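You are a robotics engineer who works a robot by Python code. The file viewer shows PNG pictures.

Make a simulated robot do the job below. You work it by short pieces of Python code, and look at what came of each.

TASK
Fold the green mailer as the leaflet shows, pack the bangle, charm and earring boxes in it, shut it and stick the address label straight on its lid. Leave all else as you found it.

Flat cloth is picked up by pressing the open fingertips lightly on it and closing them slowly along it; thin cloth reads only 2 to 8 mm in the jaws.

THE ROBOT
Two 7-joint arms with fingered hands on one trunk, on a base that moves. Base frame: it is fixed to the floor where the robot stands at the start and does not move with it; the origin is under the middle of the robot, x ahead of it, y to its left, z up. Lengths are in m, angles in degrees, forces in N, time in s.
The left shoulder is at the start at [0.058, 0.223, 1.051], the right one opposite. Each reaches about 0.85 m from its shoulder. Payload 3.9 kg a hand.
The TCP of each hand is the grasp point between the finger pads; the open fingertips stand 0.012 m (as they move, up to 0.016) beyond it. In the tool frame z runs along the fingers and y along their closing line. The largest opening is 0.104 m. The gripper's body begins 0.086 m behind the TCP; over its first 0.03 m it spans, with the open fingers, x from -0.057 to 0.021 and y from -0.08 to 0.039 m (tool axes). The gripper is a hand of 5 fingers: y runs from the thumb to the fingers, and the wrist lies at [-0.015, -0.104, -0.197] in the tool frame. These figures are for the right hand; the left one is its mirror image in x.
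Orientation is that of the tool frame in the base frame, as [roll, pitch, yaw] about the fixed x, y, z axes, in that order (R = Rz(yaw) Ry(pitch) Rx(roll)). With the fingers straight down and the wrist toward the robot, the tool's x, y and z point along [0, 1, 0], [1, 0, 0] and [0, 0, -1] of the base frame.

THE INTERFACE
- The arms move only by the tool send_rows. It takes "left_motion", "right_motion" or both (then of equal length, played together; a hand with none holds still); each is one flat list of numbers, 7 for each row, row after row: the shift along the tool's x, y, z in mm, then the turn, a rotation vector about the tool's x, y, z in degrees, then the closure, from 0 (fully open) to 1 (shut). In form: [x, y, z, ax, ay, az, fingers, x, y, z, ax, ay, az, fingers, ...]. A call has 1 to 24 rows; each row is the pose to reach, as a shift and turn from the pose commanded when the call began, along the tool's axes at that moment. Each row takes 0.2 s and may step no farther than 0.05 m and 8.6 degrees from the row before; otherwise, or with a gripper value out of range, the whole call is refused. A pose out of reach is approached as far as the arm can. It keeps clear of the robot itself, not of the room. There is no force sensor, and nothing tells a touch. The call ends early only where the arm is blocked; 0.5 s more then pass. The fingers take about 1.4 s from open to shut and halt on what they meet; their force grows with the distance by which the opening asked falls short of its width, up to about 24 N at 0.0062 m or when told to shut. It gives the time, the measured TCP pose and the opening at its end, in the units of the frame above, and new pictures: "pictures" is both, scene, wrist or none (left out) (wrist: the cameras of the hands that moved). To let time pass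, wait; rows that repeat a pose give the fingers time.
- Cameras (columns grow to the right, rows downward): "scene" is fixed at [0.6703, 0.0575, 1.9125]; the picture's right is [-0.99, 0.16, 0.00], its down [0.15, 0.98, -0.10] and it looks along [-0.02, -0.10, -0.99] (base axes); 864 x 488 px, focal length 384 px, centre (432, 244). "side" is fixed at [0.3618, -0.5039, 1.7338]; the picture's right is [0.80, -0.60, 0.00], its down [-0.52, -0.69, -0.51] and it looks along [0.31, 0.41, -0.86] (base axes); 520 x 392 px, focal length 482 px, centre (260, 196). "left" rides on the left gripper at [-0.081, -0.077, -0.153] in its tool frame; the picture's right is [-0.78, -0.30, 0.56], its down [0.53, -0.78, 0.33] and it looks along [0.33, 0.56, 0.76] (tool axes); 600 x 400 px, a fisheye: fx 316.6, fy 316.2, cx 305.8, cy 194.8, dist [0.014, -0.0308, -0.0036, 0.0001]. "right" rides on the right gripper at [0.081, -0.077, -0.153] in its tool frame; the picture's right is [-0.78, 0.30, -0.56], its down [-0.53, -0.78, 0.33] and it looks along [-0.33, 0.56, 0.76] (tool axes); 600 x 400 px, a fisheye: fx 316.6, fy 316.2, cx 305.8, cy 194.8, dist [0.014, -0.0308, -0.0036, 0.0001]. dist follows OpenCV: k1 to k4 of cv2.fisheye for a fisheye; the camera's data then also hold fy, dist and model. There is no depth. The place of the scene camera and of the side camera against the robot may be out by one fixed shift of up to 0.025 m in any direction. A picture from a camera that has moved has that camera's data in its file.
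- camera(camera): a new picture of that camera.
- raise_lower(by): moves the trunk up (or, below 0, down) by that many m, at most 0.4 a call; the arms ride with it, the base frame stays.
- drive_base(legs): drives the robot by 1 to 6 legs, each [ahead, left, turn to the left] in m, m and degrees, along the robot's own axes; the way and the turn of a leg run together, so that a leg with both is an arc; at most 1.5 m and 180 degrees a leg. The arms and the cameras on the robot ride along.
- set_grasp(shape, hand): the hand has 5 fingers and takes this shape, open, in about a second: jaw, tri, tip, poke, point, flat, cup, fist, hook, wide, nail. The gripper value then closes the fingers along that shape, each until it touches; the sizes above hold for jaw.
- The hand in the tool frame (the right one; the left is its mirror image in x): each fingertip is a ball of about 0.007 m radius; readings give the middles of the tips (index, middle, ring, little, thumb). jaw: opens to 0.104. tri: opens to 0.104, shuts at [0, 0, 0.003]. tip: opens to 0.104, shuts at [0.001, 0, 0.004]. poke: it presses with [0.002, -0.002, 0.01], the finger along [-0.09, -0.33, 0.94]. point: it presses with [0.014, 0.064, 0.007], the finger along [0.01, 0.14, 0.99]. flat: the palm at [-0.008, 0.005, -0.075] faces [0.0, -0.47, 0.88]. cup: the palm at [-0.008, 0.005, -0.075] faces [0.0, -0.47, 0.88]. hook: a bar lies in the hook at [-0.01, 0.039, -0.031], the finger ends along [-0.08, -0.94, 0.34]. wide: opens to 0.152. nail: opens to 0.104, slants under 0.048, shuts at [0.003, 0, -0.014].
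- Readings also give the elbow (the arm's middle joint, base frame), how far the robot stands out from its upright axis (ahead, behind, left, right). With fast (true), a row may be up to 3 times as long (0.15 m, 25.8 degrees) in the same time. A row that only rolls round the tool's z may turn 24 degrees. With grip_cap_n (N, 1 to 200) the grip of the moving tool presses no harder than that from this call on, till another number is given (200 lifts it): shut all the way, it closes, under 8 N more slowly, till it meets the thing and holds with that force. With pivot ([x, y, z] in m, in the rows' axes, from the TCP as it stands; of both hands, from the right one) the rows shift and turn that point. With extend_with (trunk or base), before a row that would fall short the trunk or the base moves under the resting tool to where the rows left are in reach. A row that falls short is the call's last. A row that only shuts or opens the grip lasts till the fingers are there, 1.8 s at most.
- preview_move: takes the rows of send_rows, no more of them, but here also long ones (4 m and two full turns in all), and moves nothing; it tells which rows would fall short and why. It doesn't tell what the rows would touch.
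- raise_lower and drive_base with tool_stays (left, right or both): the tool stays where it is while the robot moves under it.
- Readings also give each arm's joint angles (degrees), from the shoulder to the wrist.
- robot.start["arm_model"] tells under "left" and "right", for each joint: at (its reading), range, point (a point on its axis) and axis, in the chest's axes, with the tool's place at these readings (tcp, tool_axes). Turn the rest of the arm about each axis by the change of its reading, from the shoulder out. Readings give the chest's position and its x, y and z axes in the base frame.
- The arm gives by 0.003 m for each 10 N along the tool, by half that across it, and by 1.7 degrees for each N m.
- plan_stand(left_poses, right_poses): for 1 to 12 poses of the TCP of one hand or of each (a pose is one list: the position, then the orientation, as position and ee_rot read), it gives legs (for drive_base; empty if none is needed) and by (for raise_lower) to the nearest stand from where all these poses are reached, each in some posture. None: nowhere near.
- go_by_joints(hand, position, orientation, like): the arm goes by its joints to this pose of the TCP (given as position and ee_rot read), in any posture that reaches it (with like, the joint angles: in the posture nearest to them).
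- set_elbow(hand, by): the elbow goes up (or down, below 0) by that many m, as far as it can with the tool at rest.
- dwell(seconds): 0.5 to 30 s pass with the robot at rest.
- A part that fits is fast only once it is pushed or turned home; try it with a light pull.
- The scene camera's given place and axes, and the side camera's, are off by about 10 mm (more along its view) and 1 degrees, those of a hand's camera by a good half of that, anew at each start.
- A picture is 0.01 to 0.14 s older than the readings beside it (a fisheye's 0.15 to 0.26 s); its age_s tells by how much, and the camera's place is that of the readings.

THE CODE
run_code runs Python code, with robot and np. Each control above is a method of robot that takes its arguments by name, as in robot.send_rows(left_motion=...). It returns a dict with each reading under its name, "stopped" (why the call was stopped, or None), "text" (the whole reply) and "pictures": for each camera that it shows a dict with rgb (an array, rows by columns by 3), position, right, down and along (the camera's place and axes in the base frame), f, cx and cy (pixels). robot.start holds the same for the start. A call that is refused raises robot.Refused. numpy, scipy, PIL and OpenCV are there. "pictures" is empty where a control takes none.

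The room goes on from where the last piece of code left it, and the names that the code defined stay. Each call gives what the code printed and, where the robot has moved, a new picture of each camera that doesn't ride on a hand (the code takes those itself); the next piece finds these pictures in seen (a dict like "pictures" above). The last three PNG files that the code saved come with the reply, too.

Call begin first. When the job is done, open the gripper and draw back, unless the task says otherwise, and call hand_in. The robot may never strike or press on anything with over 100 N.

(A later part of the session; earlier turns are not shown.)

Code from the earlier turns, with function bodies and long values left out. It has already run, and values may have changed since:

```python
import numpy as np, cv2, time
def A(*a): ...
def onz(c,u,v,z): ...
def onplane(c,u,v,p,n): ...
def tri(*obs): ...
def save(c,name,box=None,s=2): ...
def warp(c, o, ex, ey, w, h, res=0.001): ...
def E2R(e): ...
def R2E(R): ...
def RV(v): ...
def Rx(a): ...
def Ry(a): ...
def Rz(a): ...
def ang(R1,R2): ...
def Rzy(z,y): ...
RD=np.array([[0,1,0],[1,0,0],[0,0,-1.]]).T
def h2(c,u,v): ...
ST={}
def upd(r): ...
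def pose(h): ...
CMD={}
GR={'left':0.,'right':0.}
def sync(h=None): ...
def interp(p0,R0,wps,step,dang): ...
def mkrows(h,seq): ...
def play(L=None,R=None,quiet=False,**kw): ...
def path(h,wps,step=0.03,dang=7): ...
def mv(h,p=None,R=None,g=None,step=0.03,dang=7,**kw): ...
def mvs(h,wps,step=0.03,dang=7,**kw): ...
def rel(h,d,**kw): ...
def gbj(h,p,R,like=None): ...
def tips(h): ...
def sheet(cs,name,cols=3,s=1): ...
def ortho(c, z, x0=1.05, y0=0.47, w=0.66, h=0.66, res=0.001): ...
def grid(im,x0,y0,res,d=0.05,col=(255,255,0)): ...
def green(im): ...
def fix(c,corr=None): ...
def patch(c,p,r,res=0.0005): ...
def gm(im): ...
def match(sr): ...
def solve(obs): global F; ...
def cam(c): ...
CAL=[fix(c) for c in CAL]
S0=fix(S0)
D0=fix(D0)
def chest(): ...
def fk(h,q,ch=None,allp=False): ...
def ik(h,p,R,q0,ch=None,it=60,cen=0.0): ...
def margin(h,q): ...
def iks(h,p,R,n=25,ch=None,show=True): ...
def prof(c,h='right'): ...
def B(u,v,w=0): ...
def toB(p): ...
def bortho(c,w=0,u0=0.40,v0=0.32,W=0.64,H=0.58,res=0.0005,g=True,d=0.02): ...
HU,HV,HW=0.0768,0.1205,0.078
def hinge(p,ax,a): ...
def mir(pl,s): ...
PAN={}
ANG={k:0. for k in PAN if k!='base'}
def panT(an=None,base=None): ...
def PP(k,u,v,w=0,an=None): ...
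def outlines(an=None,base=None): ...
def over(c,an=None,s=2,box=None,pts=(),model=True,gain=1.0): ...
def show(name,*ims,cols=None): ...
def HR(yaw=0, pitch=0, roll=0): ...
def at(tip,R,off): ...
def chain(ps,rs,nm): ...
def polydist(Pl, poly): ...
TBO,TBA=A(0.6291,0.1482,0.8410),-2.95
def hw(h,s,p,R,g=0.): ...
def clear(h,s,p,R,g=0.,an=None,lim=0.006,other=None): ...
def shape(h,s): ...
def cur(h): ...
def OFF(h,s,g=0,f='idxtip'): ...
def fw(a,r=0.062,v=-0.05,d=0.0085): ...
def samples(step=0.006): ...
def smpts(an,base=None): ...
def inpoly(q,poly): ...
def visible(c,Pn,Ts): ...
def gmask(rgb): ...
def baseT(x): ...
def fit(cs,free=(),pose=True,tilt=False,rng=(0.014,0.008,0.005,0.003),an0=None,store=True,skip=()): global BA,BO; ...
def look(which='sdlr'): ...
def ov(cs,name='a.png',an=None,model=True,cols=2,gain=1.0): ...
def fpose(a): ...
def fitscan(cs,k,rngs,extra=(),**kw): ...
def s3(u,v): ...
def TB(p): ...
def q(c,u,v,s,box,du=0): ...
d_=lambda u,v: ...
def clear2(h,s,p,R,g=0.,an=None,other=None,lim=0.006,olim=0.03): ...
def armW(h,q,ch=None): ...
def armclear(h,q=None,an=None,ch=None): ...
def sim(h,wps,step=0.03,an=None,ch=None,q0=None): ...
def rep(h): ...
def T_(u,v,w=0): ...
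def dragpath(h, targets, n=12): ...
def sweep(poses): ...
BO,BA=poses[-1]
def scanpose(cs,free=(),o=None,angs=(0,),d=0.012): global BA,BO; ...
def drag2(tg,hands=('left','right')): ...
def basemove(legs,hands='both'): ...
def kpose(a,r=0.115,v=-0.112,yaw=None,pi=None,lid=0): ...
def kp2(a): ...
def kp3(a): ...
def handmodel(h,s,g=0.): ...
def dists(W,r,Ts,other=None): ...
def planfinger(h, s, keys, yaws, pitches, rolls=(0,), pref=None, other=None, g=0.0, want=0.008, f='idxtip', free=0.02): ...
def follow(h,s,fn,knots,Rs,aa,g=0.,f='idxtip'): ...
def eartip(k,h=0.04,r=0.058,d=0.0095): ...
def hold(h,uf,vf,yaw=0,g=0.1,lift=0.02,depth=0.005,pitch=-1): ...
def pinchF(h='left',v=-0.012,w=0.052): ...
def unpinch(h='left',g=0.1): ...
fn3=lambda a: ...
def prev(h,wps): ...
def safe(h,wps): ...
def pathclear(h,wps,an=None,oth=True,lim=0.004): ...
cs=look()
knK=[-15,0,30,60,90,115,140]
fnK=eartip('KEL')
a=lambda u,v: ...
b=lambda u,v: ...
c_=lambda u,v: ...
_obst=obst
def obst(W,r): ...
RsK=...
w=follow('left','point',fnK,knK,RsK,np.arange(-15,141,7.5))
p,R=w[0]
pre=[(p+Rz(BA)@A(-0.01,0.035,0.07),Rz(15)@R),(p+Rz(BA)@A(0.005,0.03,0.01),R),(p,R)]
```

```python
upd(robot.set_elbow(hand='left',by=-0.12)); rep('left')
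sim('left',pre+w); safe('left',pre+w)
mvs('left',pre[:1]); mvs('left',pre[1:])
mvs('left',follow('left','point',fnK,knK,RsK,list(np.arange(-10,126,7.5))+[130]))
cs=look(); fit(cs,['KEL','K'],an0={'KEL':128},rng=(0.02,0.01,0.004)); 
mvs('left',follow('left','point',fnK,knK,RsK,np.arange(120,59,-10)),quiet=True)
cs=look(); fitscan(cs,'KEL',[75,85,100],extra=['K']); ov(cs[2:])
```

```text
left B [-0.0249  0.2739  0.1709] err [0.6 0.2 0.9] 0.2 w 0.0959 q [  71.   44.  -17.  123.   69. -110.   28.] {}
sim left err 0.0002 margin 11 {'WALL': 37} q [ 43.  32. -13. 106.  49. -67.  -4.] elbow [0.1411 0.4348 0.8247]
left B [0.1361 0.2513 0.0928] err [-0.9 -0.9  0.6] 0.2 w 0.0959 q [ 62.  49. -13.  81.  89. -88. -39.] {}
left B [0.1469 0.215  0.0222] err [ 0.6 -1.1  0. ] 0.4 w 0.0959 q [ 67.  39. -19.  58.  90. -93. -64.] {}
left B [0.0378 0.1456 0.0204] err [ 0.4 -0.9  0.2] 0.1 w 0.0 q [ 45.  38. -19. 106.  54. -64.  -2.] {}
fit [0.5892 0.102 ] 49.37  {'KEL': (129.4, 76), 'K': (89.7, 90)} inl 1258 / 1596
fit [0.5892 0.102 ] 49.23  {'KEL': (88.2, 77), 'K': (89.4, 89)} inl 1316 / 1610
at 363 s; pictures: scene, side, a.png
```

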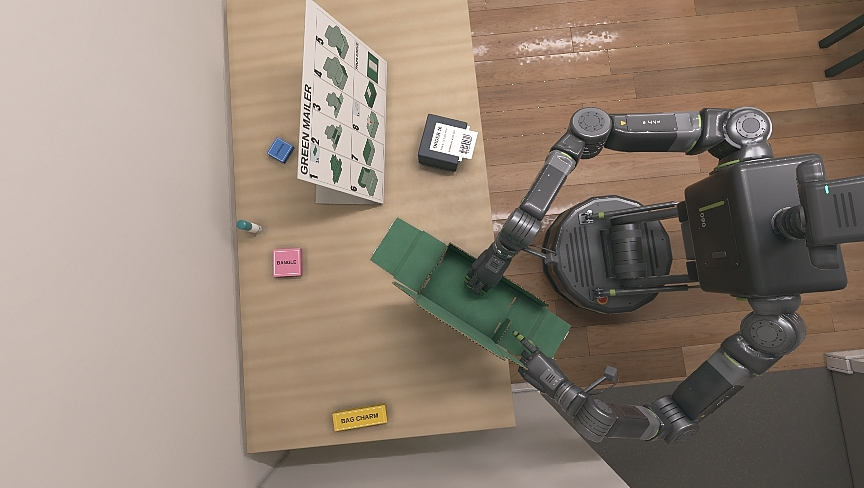

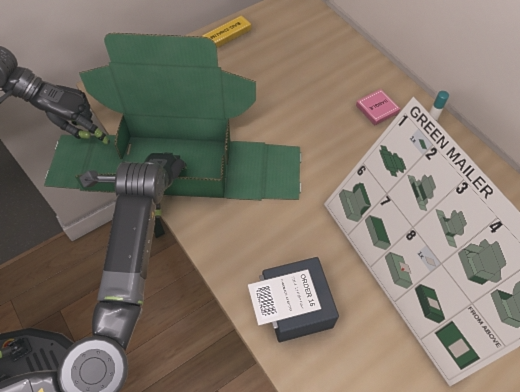

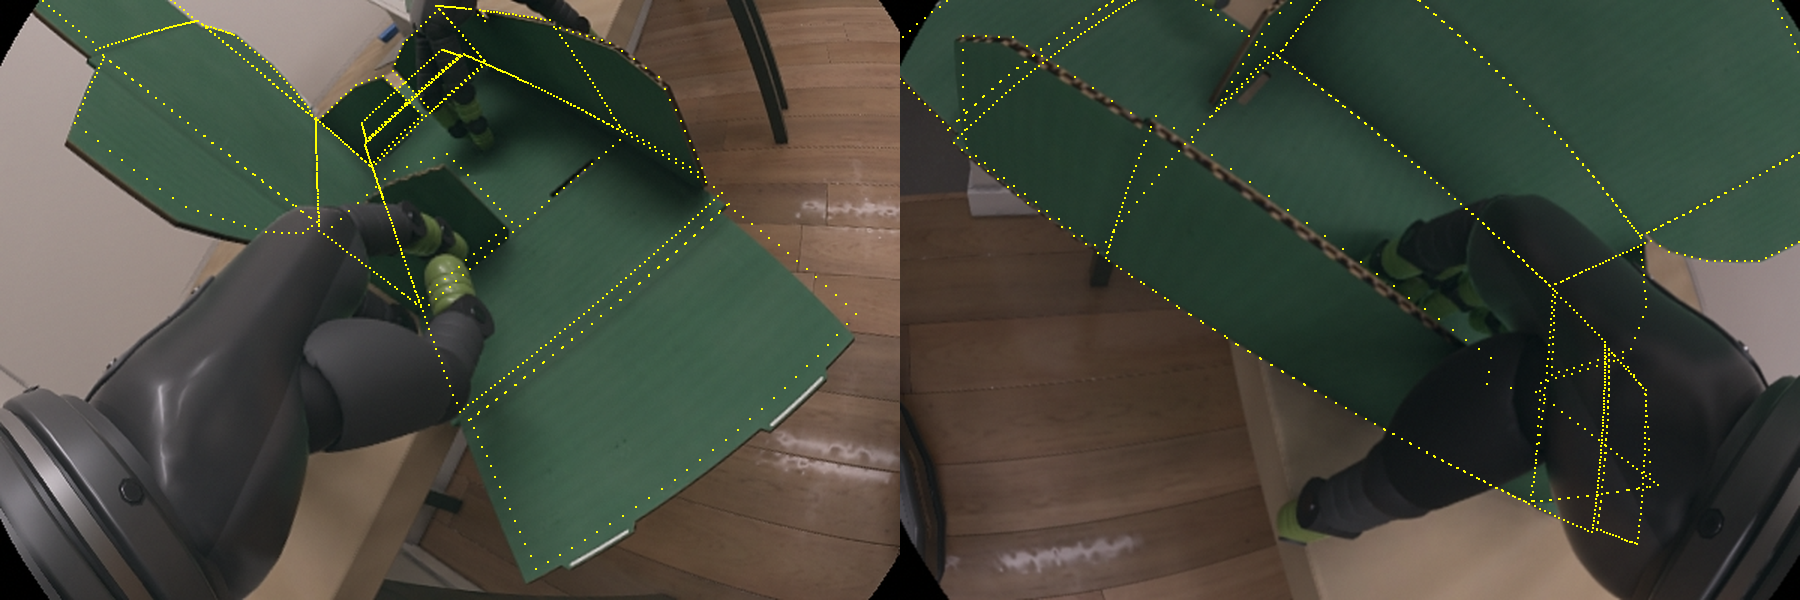

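```python
mvs('left',follow('left','point',fnK,knK,RsK,[70,80,90,100,110,120,128,133,136]),quiet=True)
mvs('left',follow('left','point',fnK,knK,RsK,np.arange(128,67,-10)),quiet=True)
rel('left',Rz(BA)@A(-0.01,0.03,0.02),quiet=True)
_look=look
def look(which='sdlr'):
    upd(robot.dwell(seconds=0.5)); return _look(which)
cs=look(); fit(cs,['KEL','K','F'],an0={'KEL':93}); ov([cs[2]],gain=1.3)
knF=[-15,0,30,60,90,115,140]; fnF=eartip('FEL',h=0.032)
RsF=planfinger('left','point',[(fnF(e),{'FEL':max(e,0)}) for e in knF],range(-140,-39,10),range(0,41,10),pref=(-85,15,0),other=cur('right'))
w=follow('left','point',fnF,knF,RsF,np.arange(-15,141,7.5))
p,R=w[0]; pre=[(CMD['left'][0]+Rz(BA)@A(-0.06,0.03,0.0),None),(p+Rz(BA)@A(0.0,0.04,0.02),R),(p,R)]
print(pathclear('left',pre)); sim('left',pre+w); safe('left',pre+w)
```

```text
fit [0.5889 0.1028] 49.2  {'KEL': (94.4, 80), 'K': (86.1, 86), 'F': (90.3, 131)} inl 1373 / 1653
[((-60, 20, 0), 22), ((-60, 20, 0), 7), ((-70, 20, 0), 12), ((-80, 20, 0), 15), ((-80, 20, 0), 16), ((-80, 20, 0), 14), ((-80, 20, 0), 8)]
{}
sim left err 0.0377 margin 0 {} q [ 44.  34. -25. 116.  41. -71.  13.] elbow [0.1436 0.4454 0.8334]
left hand would fall short: row 2, 3, 4, 5, 6 (row 2: joint 4 at its end (1 is at the shoulder); short by 0.042 m and 16.0 degrees; another posture of the arm reaches the last pose; with extend_with the robot looks for a place from which the rows are in reach)
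Traceback (most recent call last):
  File "code61", line 13, in <module>
    print(pathclear('left',pre)); sim('left',pre+w); safe('left',pre+w)
                                                     ~~~~^^^^^^^^^^^^^^
  File "code55", line 10, in safe
    if not t.startswith('every'): print(t); raise RuntimeError('not in reach')
                                            ^^^^^^^^^^^^^^^^^^^^^^^^^^^^^^^^^^
RuntimeError: not in reach
at 369 s; pictures: scene, side, a.png
```

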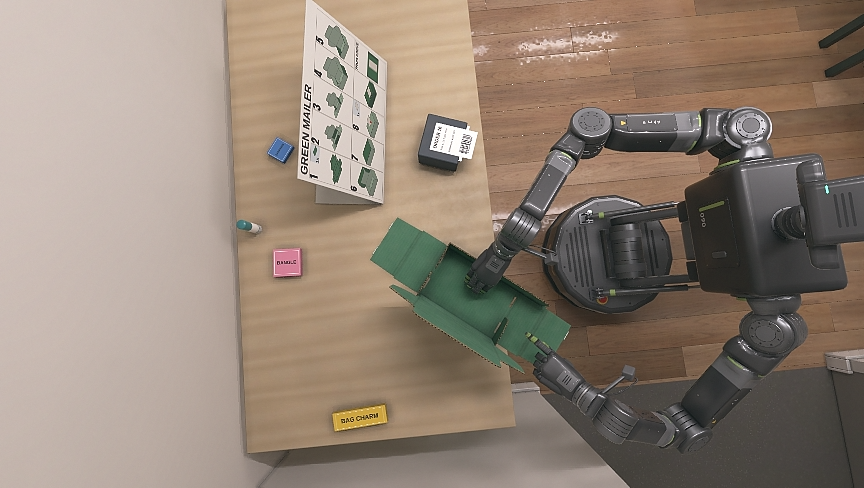

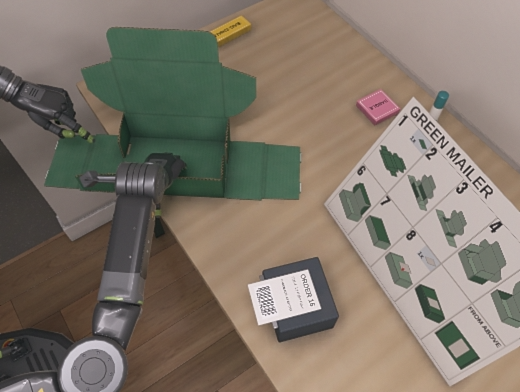

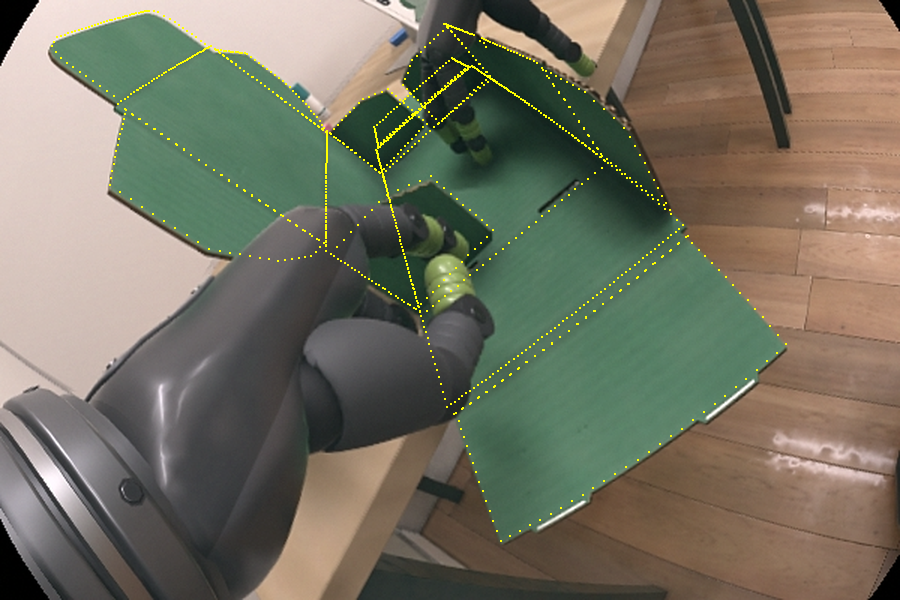

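```python
rel('right',A(0,0,0.018),quiet=True)
basemove([[-0.065,0,0]])
hold('right',-0.02,0.005)
cs=look(); fit(cs,['F'])
w=follow('left','point',fnF,knF,RsF,np.arange(-15,141,7.5))
p,R=w[0]; pre=[(CMD['left'][0]+Rz(BA)@A(-0.06,0.03,0.0),None),(p+Rz(BA)@A(0.0,0.03,0.02),R),(p,R)]
print(pathclear('left',pre)); sim('left',pre+w); safe('left',pre+w)
mvs('left',pre)
mvs('left',follow('left','point',fnF,knF,RsF,list(np.arange(-10,126,7.5))+[130,133]))
cs=look(); fit(cs,['FEL','F'],an0={'FEL':131},rng=(0.02,0.01,0.004)); 
mvs('left',follow('left','point',fnF,knF,RsF,np.arange(123,59,-10)),quiet=True)
cs=look(); fitscan(cs,'FEL',[80,90,100],extra=['F']); ov(cs[2:])
```

```text
base None [-0.1682, 0.0576, -2.8]
right B [-0.0752  0.0173  0.0116] err [-1.9  0.2  4.5] 0.8 w 0.094 q [ 92.   2. -67.  40.  78. -63. -19.] {}
fit [0.5889 0.1027] 49.26  {'F': (90.5, 115)} inl 1284 / 1639
{'FEL:idxtip': 3}
sim left err 0.0002 margin 6 {} q [ 55.  34. -33. 101.  45. -63.  11.] elbow [0.1159 0.4428 0.8668]
left B [-0.1202  0.2266  0.0133] err [ 0.5 -3.5  2. ] 0.1 w 0.0 q [ 44.  30. -36. 133.  13. -92.  42.] {}
left B [-0.0271  0.1464  0.0097] err [-2.9 -1.9 -1. ] 0.2 w 0.0959 q [ 54.  34. -32. 102.  44. -64.  11.] {}
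fit [0.5907 0.1037] 48.31  {'FEL': (139.0, 53), 'F': (89.3, 179)} inl 1325 / 1569
fit [0.5911 0.1042] 48.2  {'FEL': (96.7, 66), 'F': (88.0, 159)} inl 1374 / 1589
at 387 s; pictures: scene, side, a.png
```

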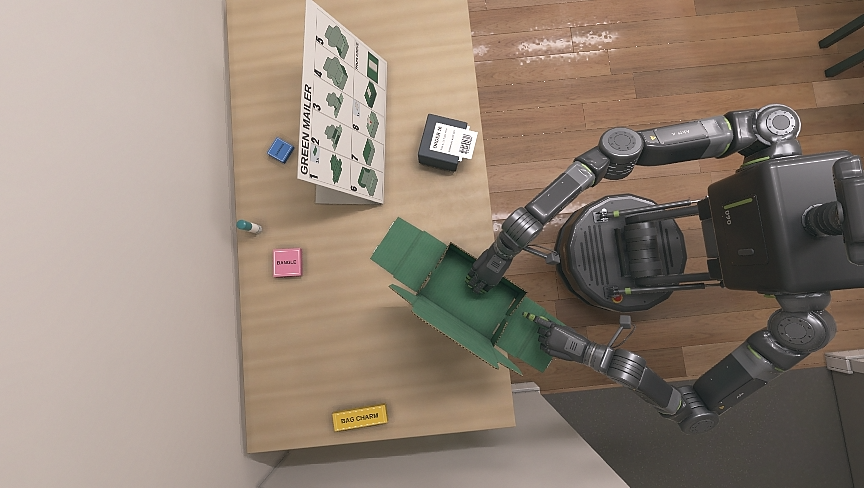

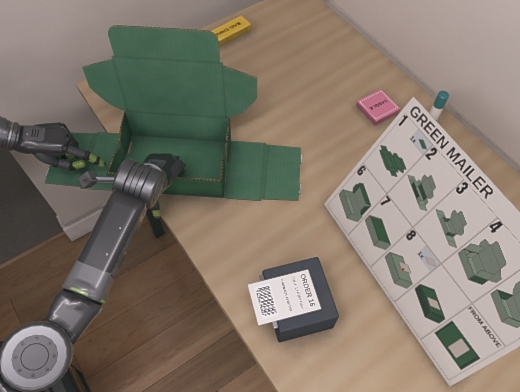

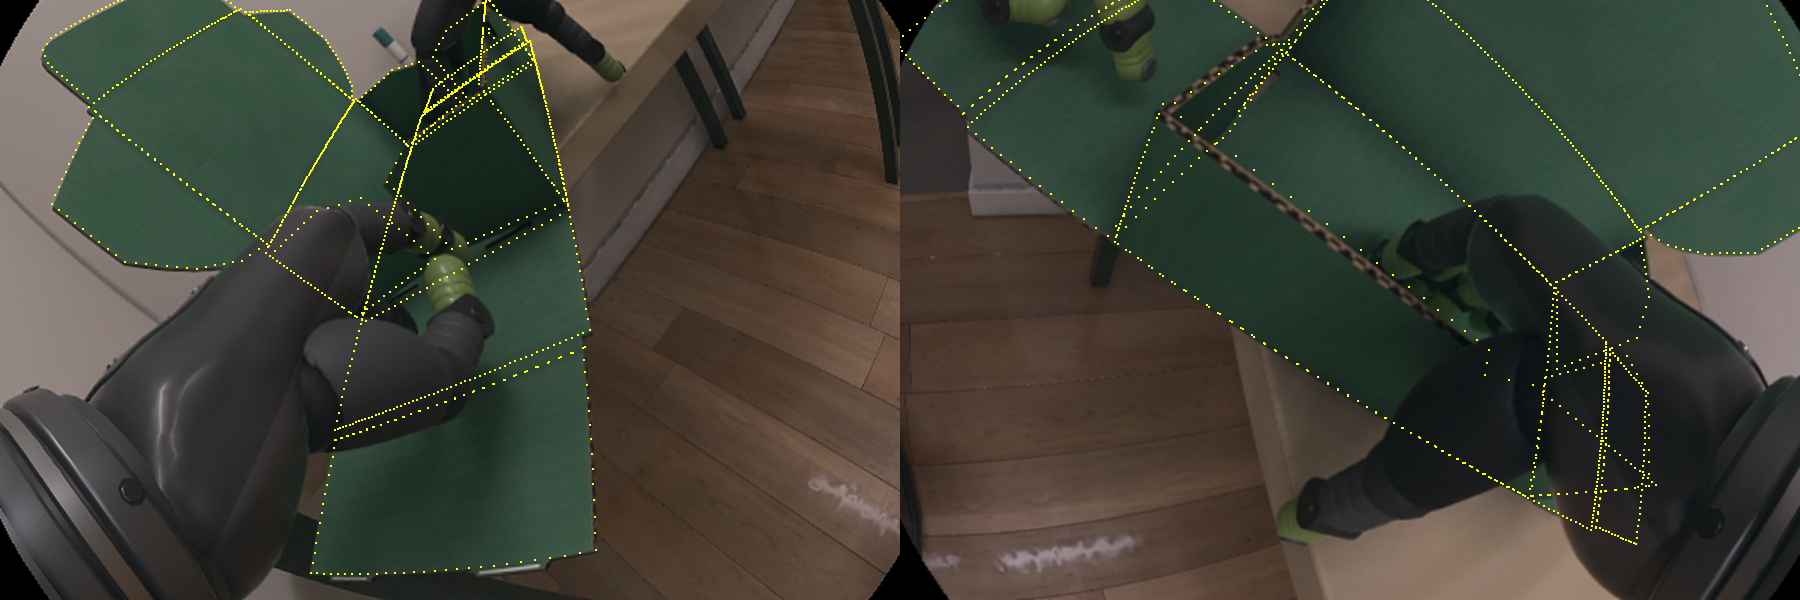

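```python
mvs('left',[(CMD['left'][0]+Rz(BA)@A(0,0.05,0.05),None),(B(-0.005,0.30,0.13),HR(-90,15))])
hold('right',-0.02,-0.03)
shape('left','jaw')
cs=look(); fit(cs,['F','K','FEL','KEL'])
def sidean(n,al,ph): return {'S'+n:al,'P'+n:ph/2,'I'+n:ph/2}
def sidepose(h,al,ph,r=0.055,pitch=None,g=0.,ht=None,u0=-0.008,d=0.0095,dt=0.0095):
    n='L' if h=='left' else 'R'; s=1 if n=='L' else -1; an=sidean(n,al,ph)
    f=PP('I'+n,u0,s*(0.2058+r),-d,an)
    if ht is not None:
        t=PP('S'+n,u0,s*(HV+ht),-dt,an); dv=toB(f)-toB(t); sep=np.linalg.norm(dv)
        pitch=np.degrees(np.arctan2(dv[2],-s*dv[1])); g=float(np.clip(1-(sep-0.014)/0.1035,0,1))
    R=HR(-90*s,pitch); o=A(0,0.0587-0.052*g,0.0035)
    return at(f,R,o),R,round(g,3),pitch,an
keys=[(-12,0,0.06,50,None),(0,0,0.06,50,None),(15,14,0.06,50,None),(30,27,0.06,50,None),(50,30,0.06,50,None),(70,33,0.06,50,None),(90,36,0.06,50,None),(90,55,0.06,48,None),
      (90,70,0.058,None,0.04),(90,90,0.056,None,0.04),(90,110,0.055,None,0.04),(90,130,0.055,None,0.04),(90,150,0.052,None,0.035),(90,165,0.05,None,0.03),(90,180,0.05,None,0.028)]
for al,ph,r,pi,ht in keys:
    p,R,g,pitch,an=sidepose('left',al,ph,r,pi,0.,ht)
    print(al,ph,toB(p),g,round(pitch),clear2('left','jaw',p,R,g,an={k:max(v,0) for k,v in an.items()},other=cur('right'),lim=0.002))
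w=[sidepose('left',al,ph,r,pi,0.,ht)[:2] for al,ph,r,pi,ht in keys]
p,R=w[0]; pre=[(p+Rz(BA)@A(0,0.06,0.12),HR(-90,35)),(p+Rz(BA)@A(0,0.05,0.0),R),(p,R)]
print(pathclear('left',pre)); sim('left',pre+w); safe('left',pre+w)
```

```text
left B [-0.0067  0.2975  0.1311] err [ 0.7 -3.   1.1] 0.1 w 0.0958 q [ 59.  56. -17. 110.  81. -80.  -2.] {}
right B [-0.076  -0.0197  0.0116] err [-0.9 -1.7  4.5] 0.6 w 0.0931 q [ 96.  -6. -62.  17.  81. -63. -34.] {}
fit [0.5909 0.1042] 48.19  {'F': (88.4, 169), 'K': (86.0, 86), 'FEL': (95.5, 89), 'KEL': (94.2, 82)} inl 1480 / 1768
-12 0 [-0.008   0.3011 -0.0822] 0.0 50 {}
0 0 [-0.008   0.3062 -0.0522] 0.0 50 {'IL:idx': -7, 'IL:idxtip': 1, 'IL:mid': -8, 'IL:midtip': 1, 'IL:ring': -9, 'IL:ringtip': -2, 'IL:littip': -3}
15 14 [-0.008   0.3001  0.001 ] 0.0 50 {'IL:idx': 0, 'IL:idxtip': 1, 'IL:mid': -1, 'IL:midtip': 0, 'IL:ring': -1, 'IL:ringtip': 0, 'IL:littip': 1}
30 27 [-0.008   0.2744  0.0464] 0.0 50 {'IL:idxtip': 1, 'IL:midtip': 0}
50 30 [-0.008   0.234   0.0811] 0.0 50 {'IL:idxtip': 1, 'IL:midtip': 0}
70 33 [-0.008   0.1839  0.0985] 0.0 50 {'IL:idxtip': 1, 'IL:midtip': 1}
90 36 [-0.008   0.1311  0.0964] 0.0 50 {'IL:idxtip': 1, 'IL:midtip': 1}
90 55 [-0.008   0.1154  0.0854] 0.0 48 {'IL:idxtip': 1, 'IL:midtip': 1}
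90 70 [-0.008   0.1001  0.0788] 0.194 48 {'IL:idxtip': 1, 'IL:midtip': 1}
90 90 [-0.008   0.0967  0.0692] 0.285 37 {'IL:idxtip': 1, 'IL:midtip': 1}
90 110 [-0.008   0.0962  0.0594] 0.388 25 {'SL:thtip': 2, 'IL:idxtip': 1, 'IL:midtip': 1}
90 130 [-0.008   0.0984  0.05  ] 0.502 12 {'SL:thtip': 2, 'IL:idxtip': 1, 'IL:midtip': 2}
90 150 [-0.008   0.1048  0.0409] 0.644 5 {'SL:thtip': 2, 'IL:idxtip': 1, 'IL:midtip': 2}
90 165 [-0.008   0.1107  0.0352] 0.76 5 {'SL:thtip': 1, 'IL:idxtip': 1, 'IL:midtip': 2, 'IL:ringtip': 2}
90 180 [-0.008   0.1167  0.0316] 0.883 0 {'FEL:idxtip': 0, 'KEL:ringtip': 2, 'KEL:littip': 1, 'SL:thtip': 2, 'IL:idxtip': 1, 'IL:midtip': 2, 'IL:ringtip': 1, 'IL:lit': 2, 'IL:littip': -1}
{}
sim left err 0.0001 margin 24 {} q [ 75.  23. -38.  73.  58. -82. -10.] elbow [0.1889 0.3847 0.9363]
at 396 s; pictures: scene, side
```

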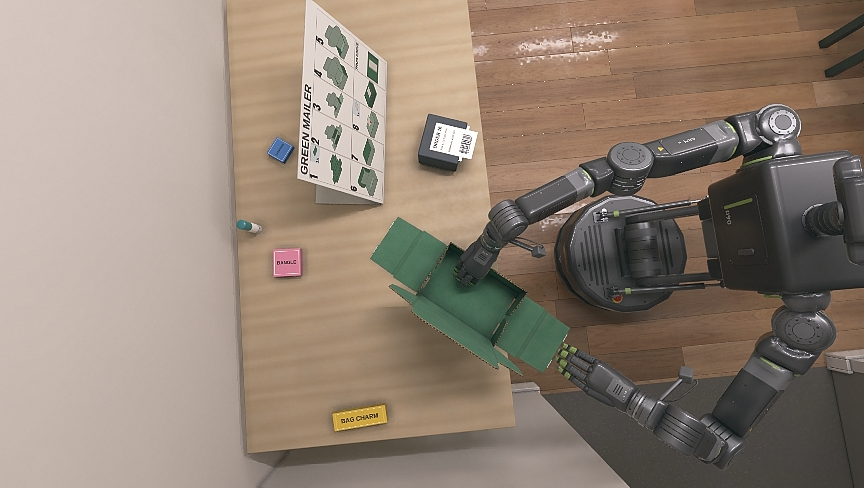

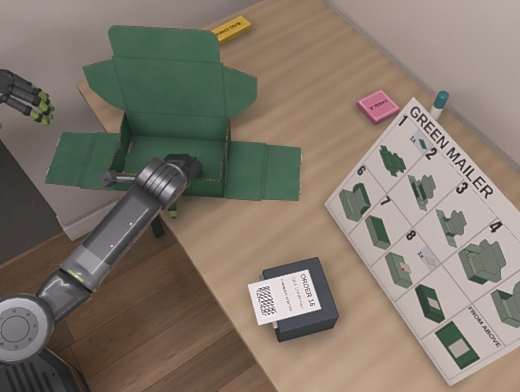

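```python
mvs('left',pre)
def sideseq(h,ks,n=4,**kw):
    out=[]
    for a,b in zip(ks,ks[1:]):
        for t in np.arange(1,n+1)/n:
            pa=sidepose(h,a[0],a[1],a[2],a[3],0.,a[4],**kw); pb=sidepose(h,b[0],b[1],b[2],b[3],0.,b[4],**kw)
            al,ph,r=[a[i]*(1-t)+b[i]*t for i in range(3)]
            if a[4] is not None and b[4] is not None: p,R,g,_,_=sidepose(h,al,ph,r,None,0.,a[4]*(1-t)+b[4]*t,**kw)
            else: p,R,g,_,_=sidepose(h,al,ph,r,pa[3]*(1-t)+pb[3]*t,pa[2]*(1-t)+pb[2]*t,None,**kw)
            out.append((p,R,g))
    return out
mvs('left',sideseq('left',keys[:6]))
cs=look(); fit(cs,['SL','PL','IL'],an0=sidean('L',70,33),rng=(0.02,0.012,0.006,0.004)); ov(cs)
```

```text
left B [-0.0093  0.2988 -0.0802] err [ 0.8 -2.5  2. ] 0.3 w 0.0947 q [  7.  26.  13. 102. 100. -47. -69.] {}
left B [-0.0093  0.1824  0.1   ] err [ 0.2 -1.9  1.5] 0.2 w 0.0941 q [ 38.  33.  -6. 107.  73. -45. -24.] {}
fit [0.5904 0.1043] 48.18  {'SL': (68.8, 72), 'PL': (33.6, 51), 'IL': (1.3, 82)} inl 1164 / 1549
at 406 s; pictures: scene, side, a.png
```

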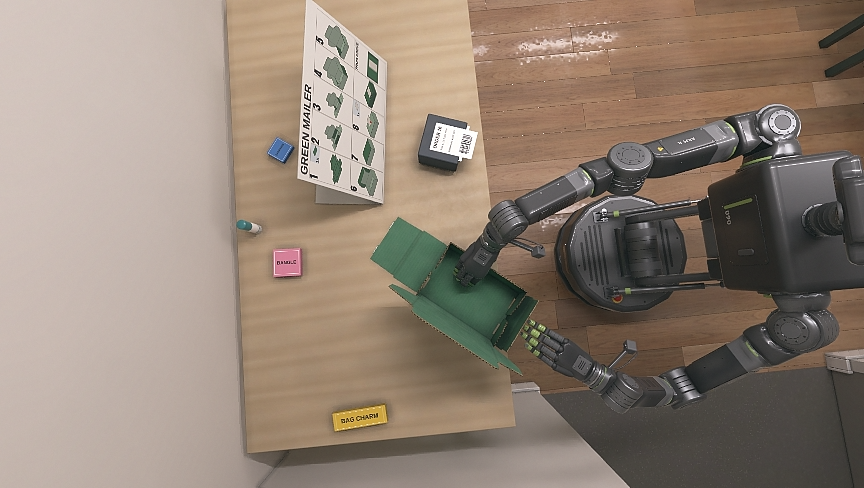

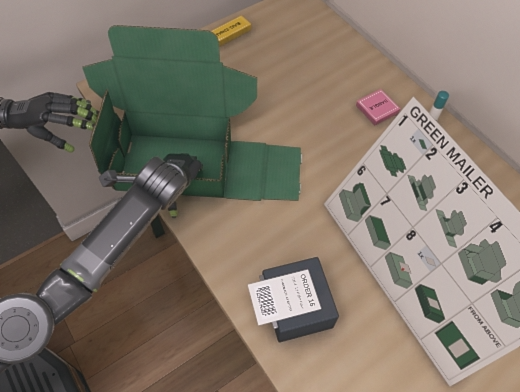

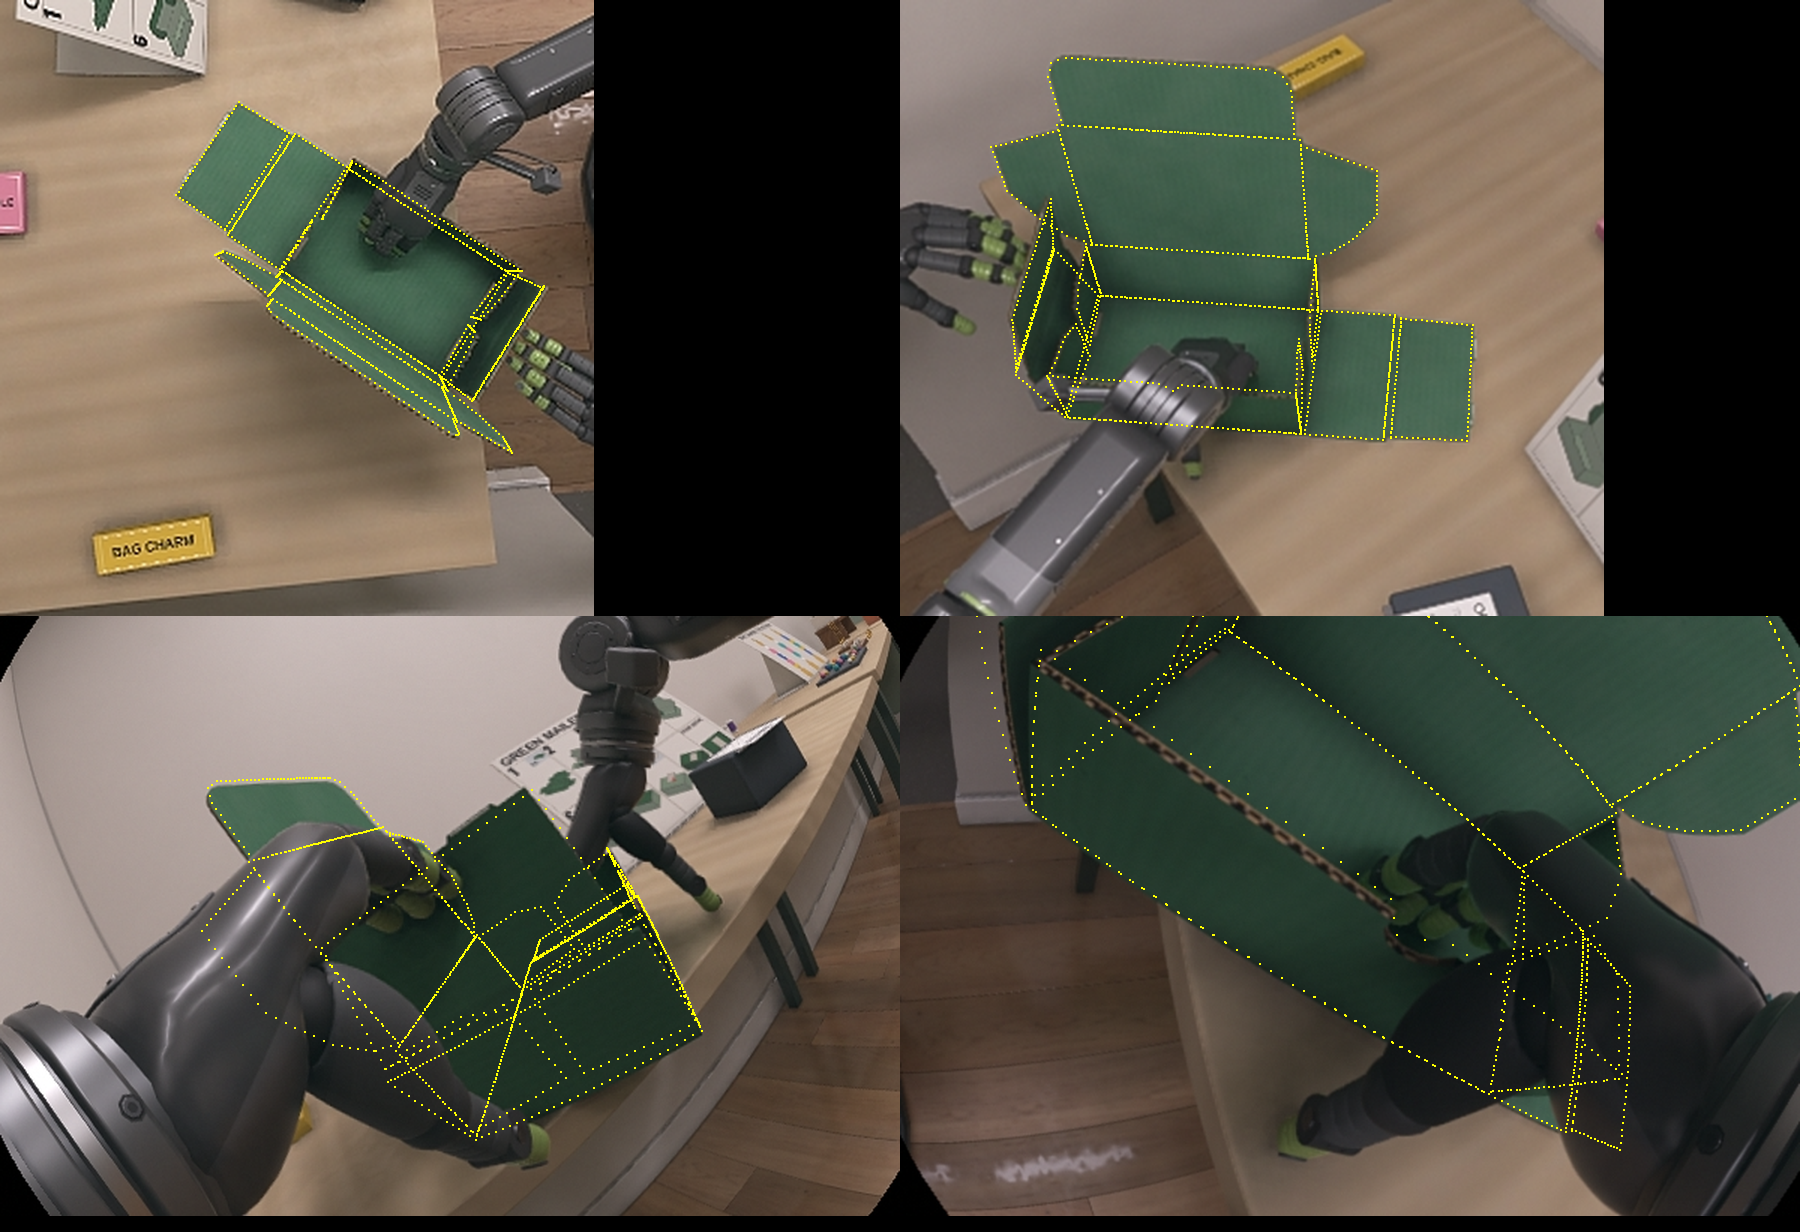

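```python
def gfix(h,seq,dmin=0.032):
    # keep each change of the opening either zero or over 3 mm
    g0=GR[h]; out=[]
    for p,R,g in seq:
        if abs(g-g0)>=dmin:
            g0=g
        out.append((p+R@A(0,0,0),R,g0))
    return out
mvs('left',gfix('left',sideseq('left',keys[5:10],n=3)))
print(ST['left_fingertips']); rep('right')
cs=look(); fit(cs,['SL','PL','IL'],an0=sidean('L',90,90),rng=(0.015,0.008,0.004)); ov(cs,gain=1.4)
```

```text
left B [-0.0082  0.097   0.0713] err [-0.4  0.   2.1] 0.3 w 0.0753 q [ 54.  26. -19.  91.  60. -53. -18.] {}
[[-0.0058, 0.0453, 0.0045], [0.0111, 0.0444, 0.004], [0.0275, 0.0447, 0.0002], [0.0434, 0.0457, -0.0143], [-0.0004, -0.046, 0.003]]
right B [-0.0746 -0.0223  0.0131] err [ 1.3 -2.2  6. ] 0.9 w 0.0939 q [ 96.  -5. -62.  19.  81. -63. -33.] {}
fit [0.5997 0.0951] 48.33  {'SL': (87.0, 46), 'PL': (121.7, 48), 'IL': (-30.1, 101)} inl 1162 / 1541
at 411 s; pictures: scene, side, a.png
```

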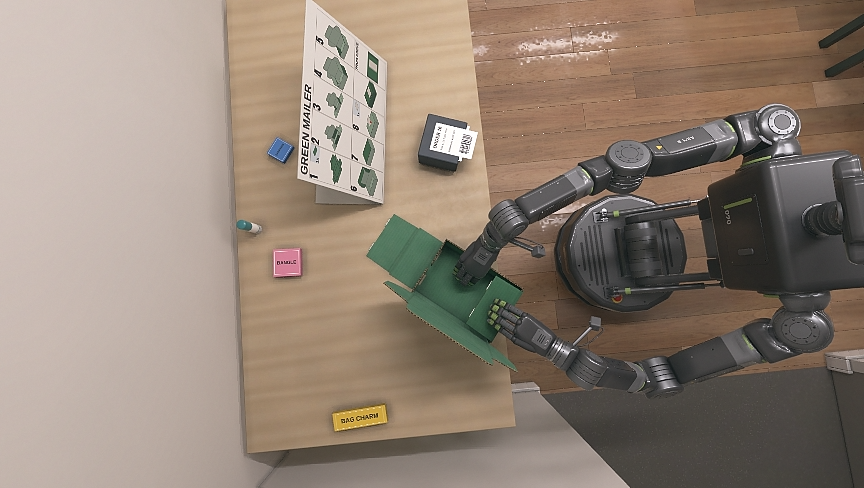

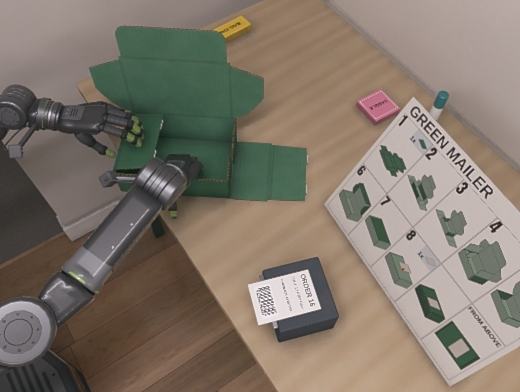

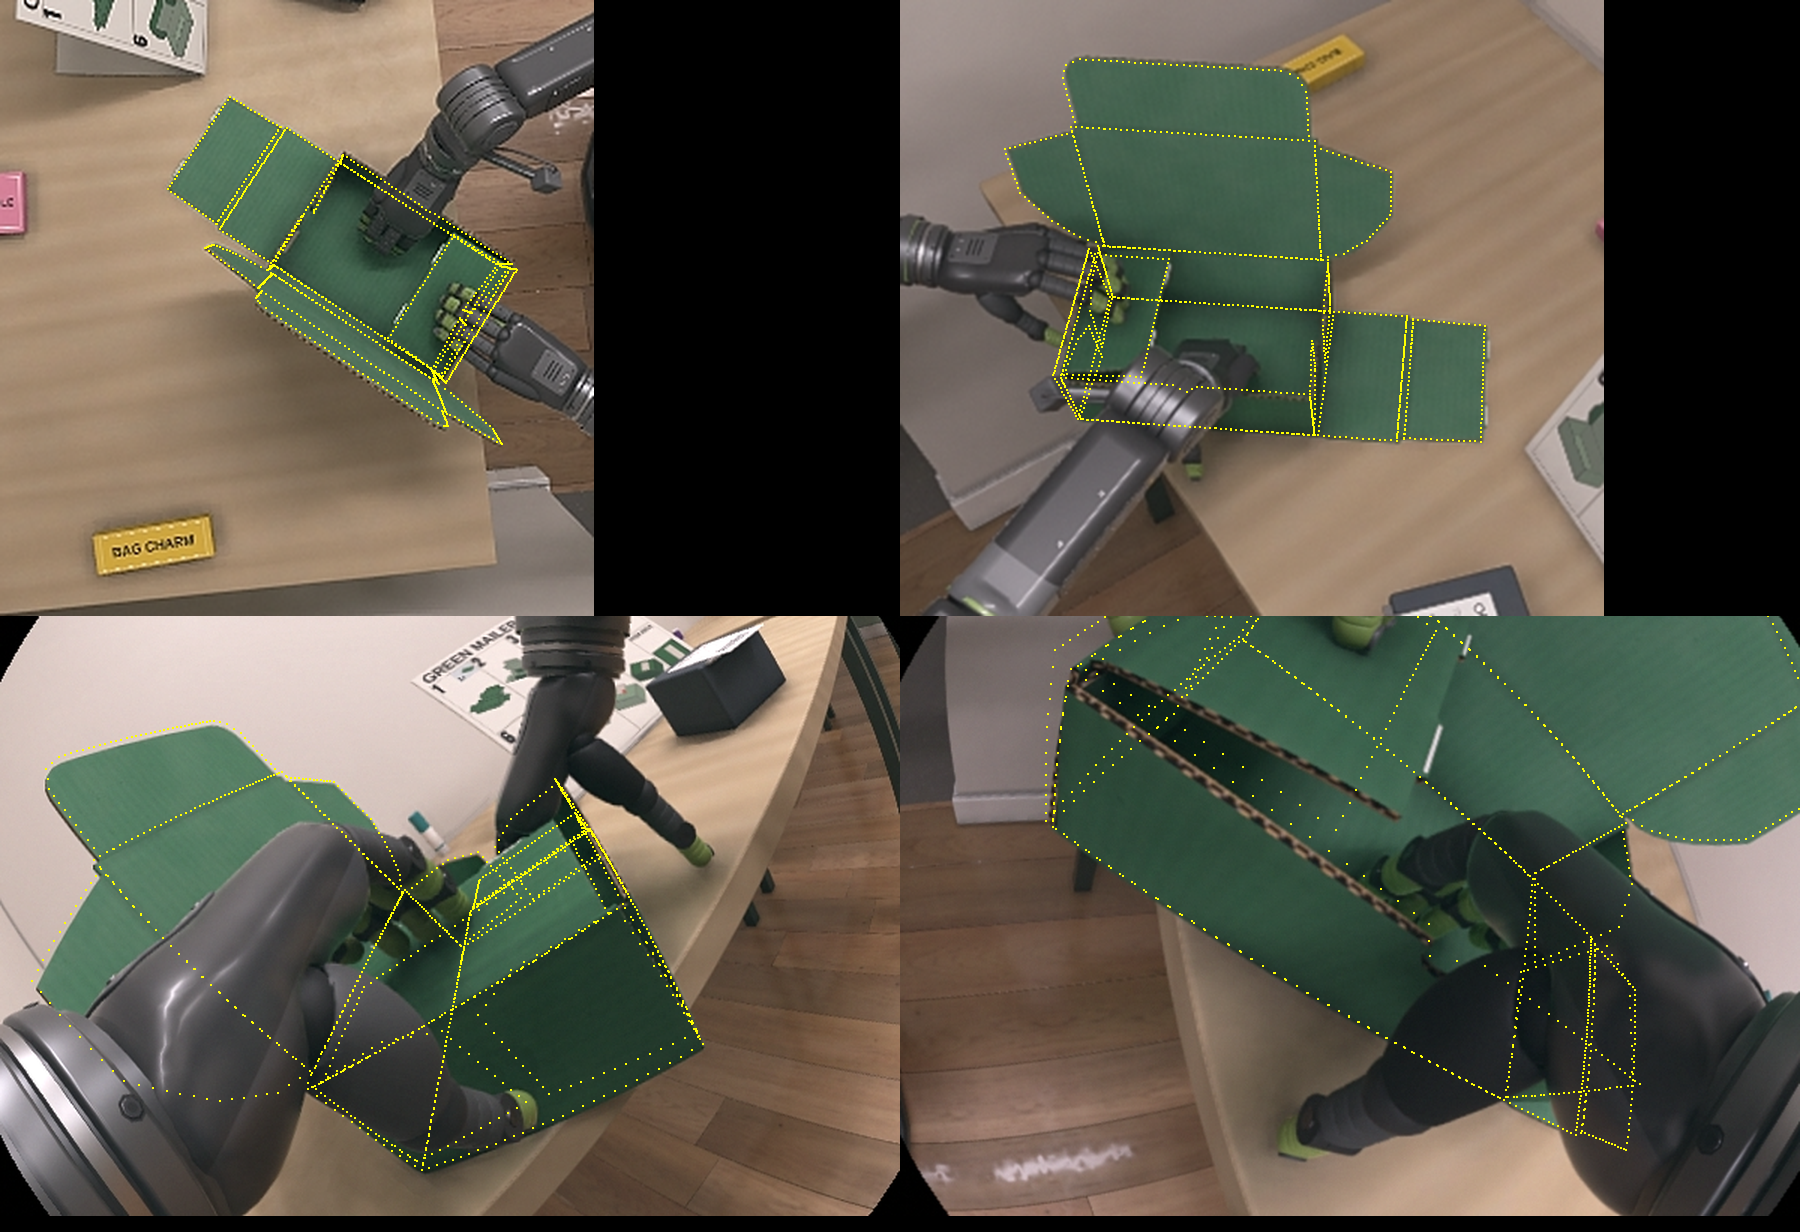

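```python
def panT(an=None,base=None):
    a=dict(ANG); a.update(an or {})
    for n in 'LR': a['P'+n]=a['I'+n]
    T0=np.eye(4); T0[:3,:3]=Rz(BA); T0[:3,3]=BO
    Ts={'base':T0 if base is None else base}
    for k,(pa,p,ax,_) in PAN.items():
        if pa: Ts[k]=Ts[pa]@hinge(p,ax,a[k])
    return Ts
ANG['SL']=90
fitscan(cs,'IL',[33,38,43],extra=['SL','F','K'])
Ti=np.linalg.inv(panT()['IL']); print((np.c_[tips('left'),np.ones(5)]@Ti.T)[:3,:3]-A(0,0.2058,0))
Ti=np.linalg.inv(panT()['SL']); print((np.c_[tips('left'),np.ones(5)]@Ti.T)[4,:3]-A(0,HV,0))
print(toB(tips('right')))
ov(cs[2:],gain=1.4)
```

```text
fit [0.5997 0.0945] 48.41  {'IL': (41.8, 94), 'SL': (91.0, 75), 'F': (88.7, 174), 'K': (85.5, 65)} inl 1219 / 1532
[[-0.0124  0.043  -0.0076]
 [ 0.0044  0.0423 -0.0076]
 [ 0.0209  0.0404 -0.011 ]]
[-0.0055  0.0408 -0.0254]
[[-0.0192 -0.0034  0.0087]
 [-0.0205 -0.0198  0.0094]
 [-0.0183 -0.036   0.0136]
 [-0.0221 -0.0521  0.0299]
 [-0.1275 -0.0081  0.0096]]
at 411 s; pictures: a.png
```

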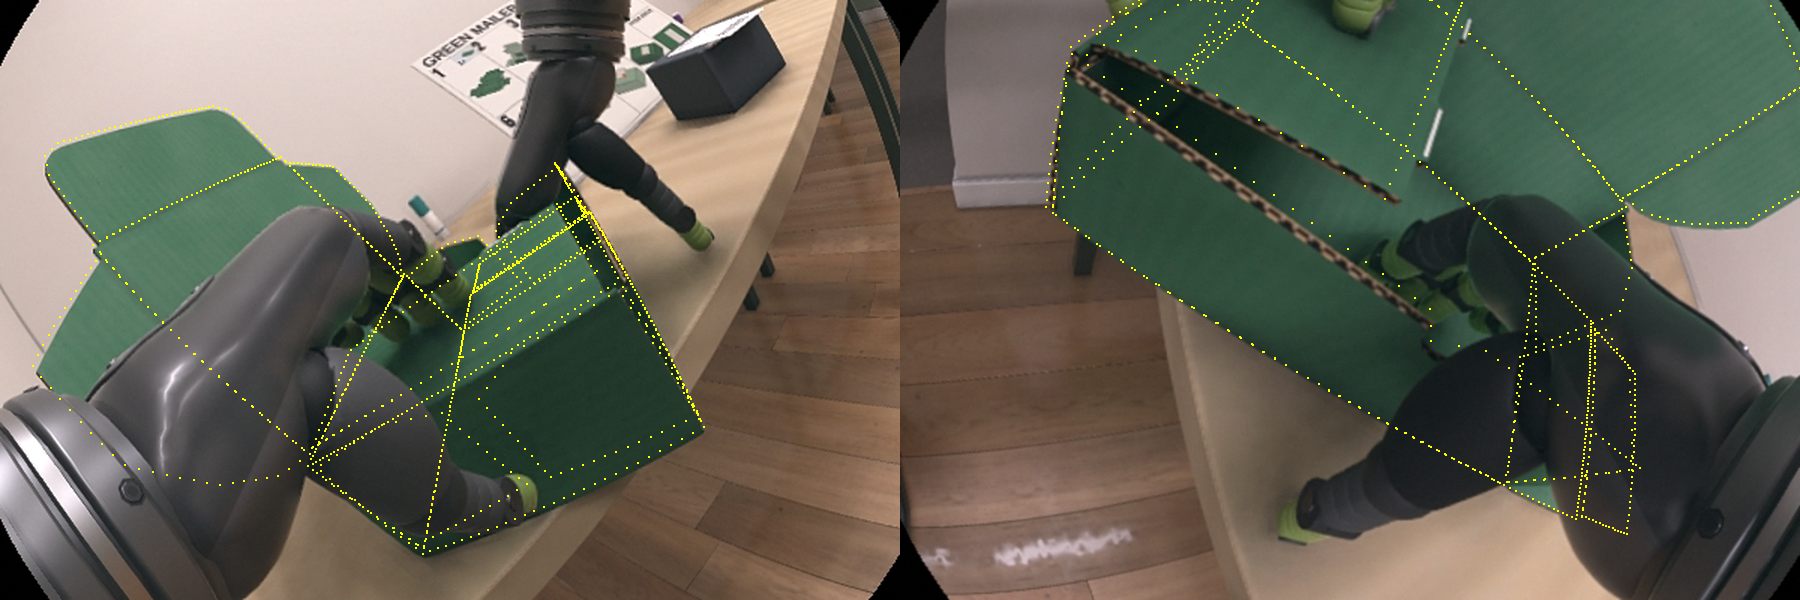

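```python
ks=[(90,84,0.043,None,0.041),(90,100,0.044,None,0.04),(90,118,0.045,None,0.04),(90,135,0.046,None,0.038)]
p,R,g,pi,_=sidepose('left',*ks[0][:3],None,0,ks[0][4],d=0.008,dt=0.0105); print(toB(p),g,pi)
seq=[(p,R,g)]*2+sideseq('left',ks,n=3,d=0.008,dt=0.0105)
mv('left',p,R,g=g,step=0.004,dang=3)
mvs('left',gfix('left',seq[2:]))
def state(h,n):
    s=1 if n=='L' else -1; Ts=panT(); tp=np.c_[tips(h),np.ones(5)]
    print('fingers on flap',((tp@np.linalg.inv(Ts['I'+n]).T)[:3,:3]-A(0,s*0.2058,0)).round(4).tolist(),'thumb on wall',(tp@np.linalg.inv(Ts['S'+n]).T)[4,:3]-A(0,s*HV,0))
cs=look(); fitscan(cs,'IL',[60,67,72],extra=['SL','F','K']); state('left','L'); ov(cs[2:],gain=1.6)
```

```text
[-0.008   0.1047  0.0711] 0.369 43.84928756571216
left B [-0.008   0.1056  0.0726] err [-0.6  0.6  1.5] 0.5 w 0.064 q [ 50.  24. -17.  91.  62. -46. -23.] {}
left B [-0.0083  0.1034  0.0509] err [ 0.3 -0.7  1.5] 0.2 w 0.0426 q [ 67.  23. -28.  80.  55. -71. -12.] {}
fit [0.5999 0.0944] 48.35  {'IL': (61.2, 46), 'SL': (89.1, 61), 'F': (89.4, 156), 'K': (86.6, 58)} inl 1070 / 1438
fingers on flap [[-0.0141, 0.0481, 0.0018], [0.0027, 0.049, 0.0003], [0.0183, 0.0441, 0.0006]] thumb on wall [-0.008   0.0412 -0.0054]
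at 415 s; pictures: scene, side, a.png
```

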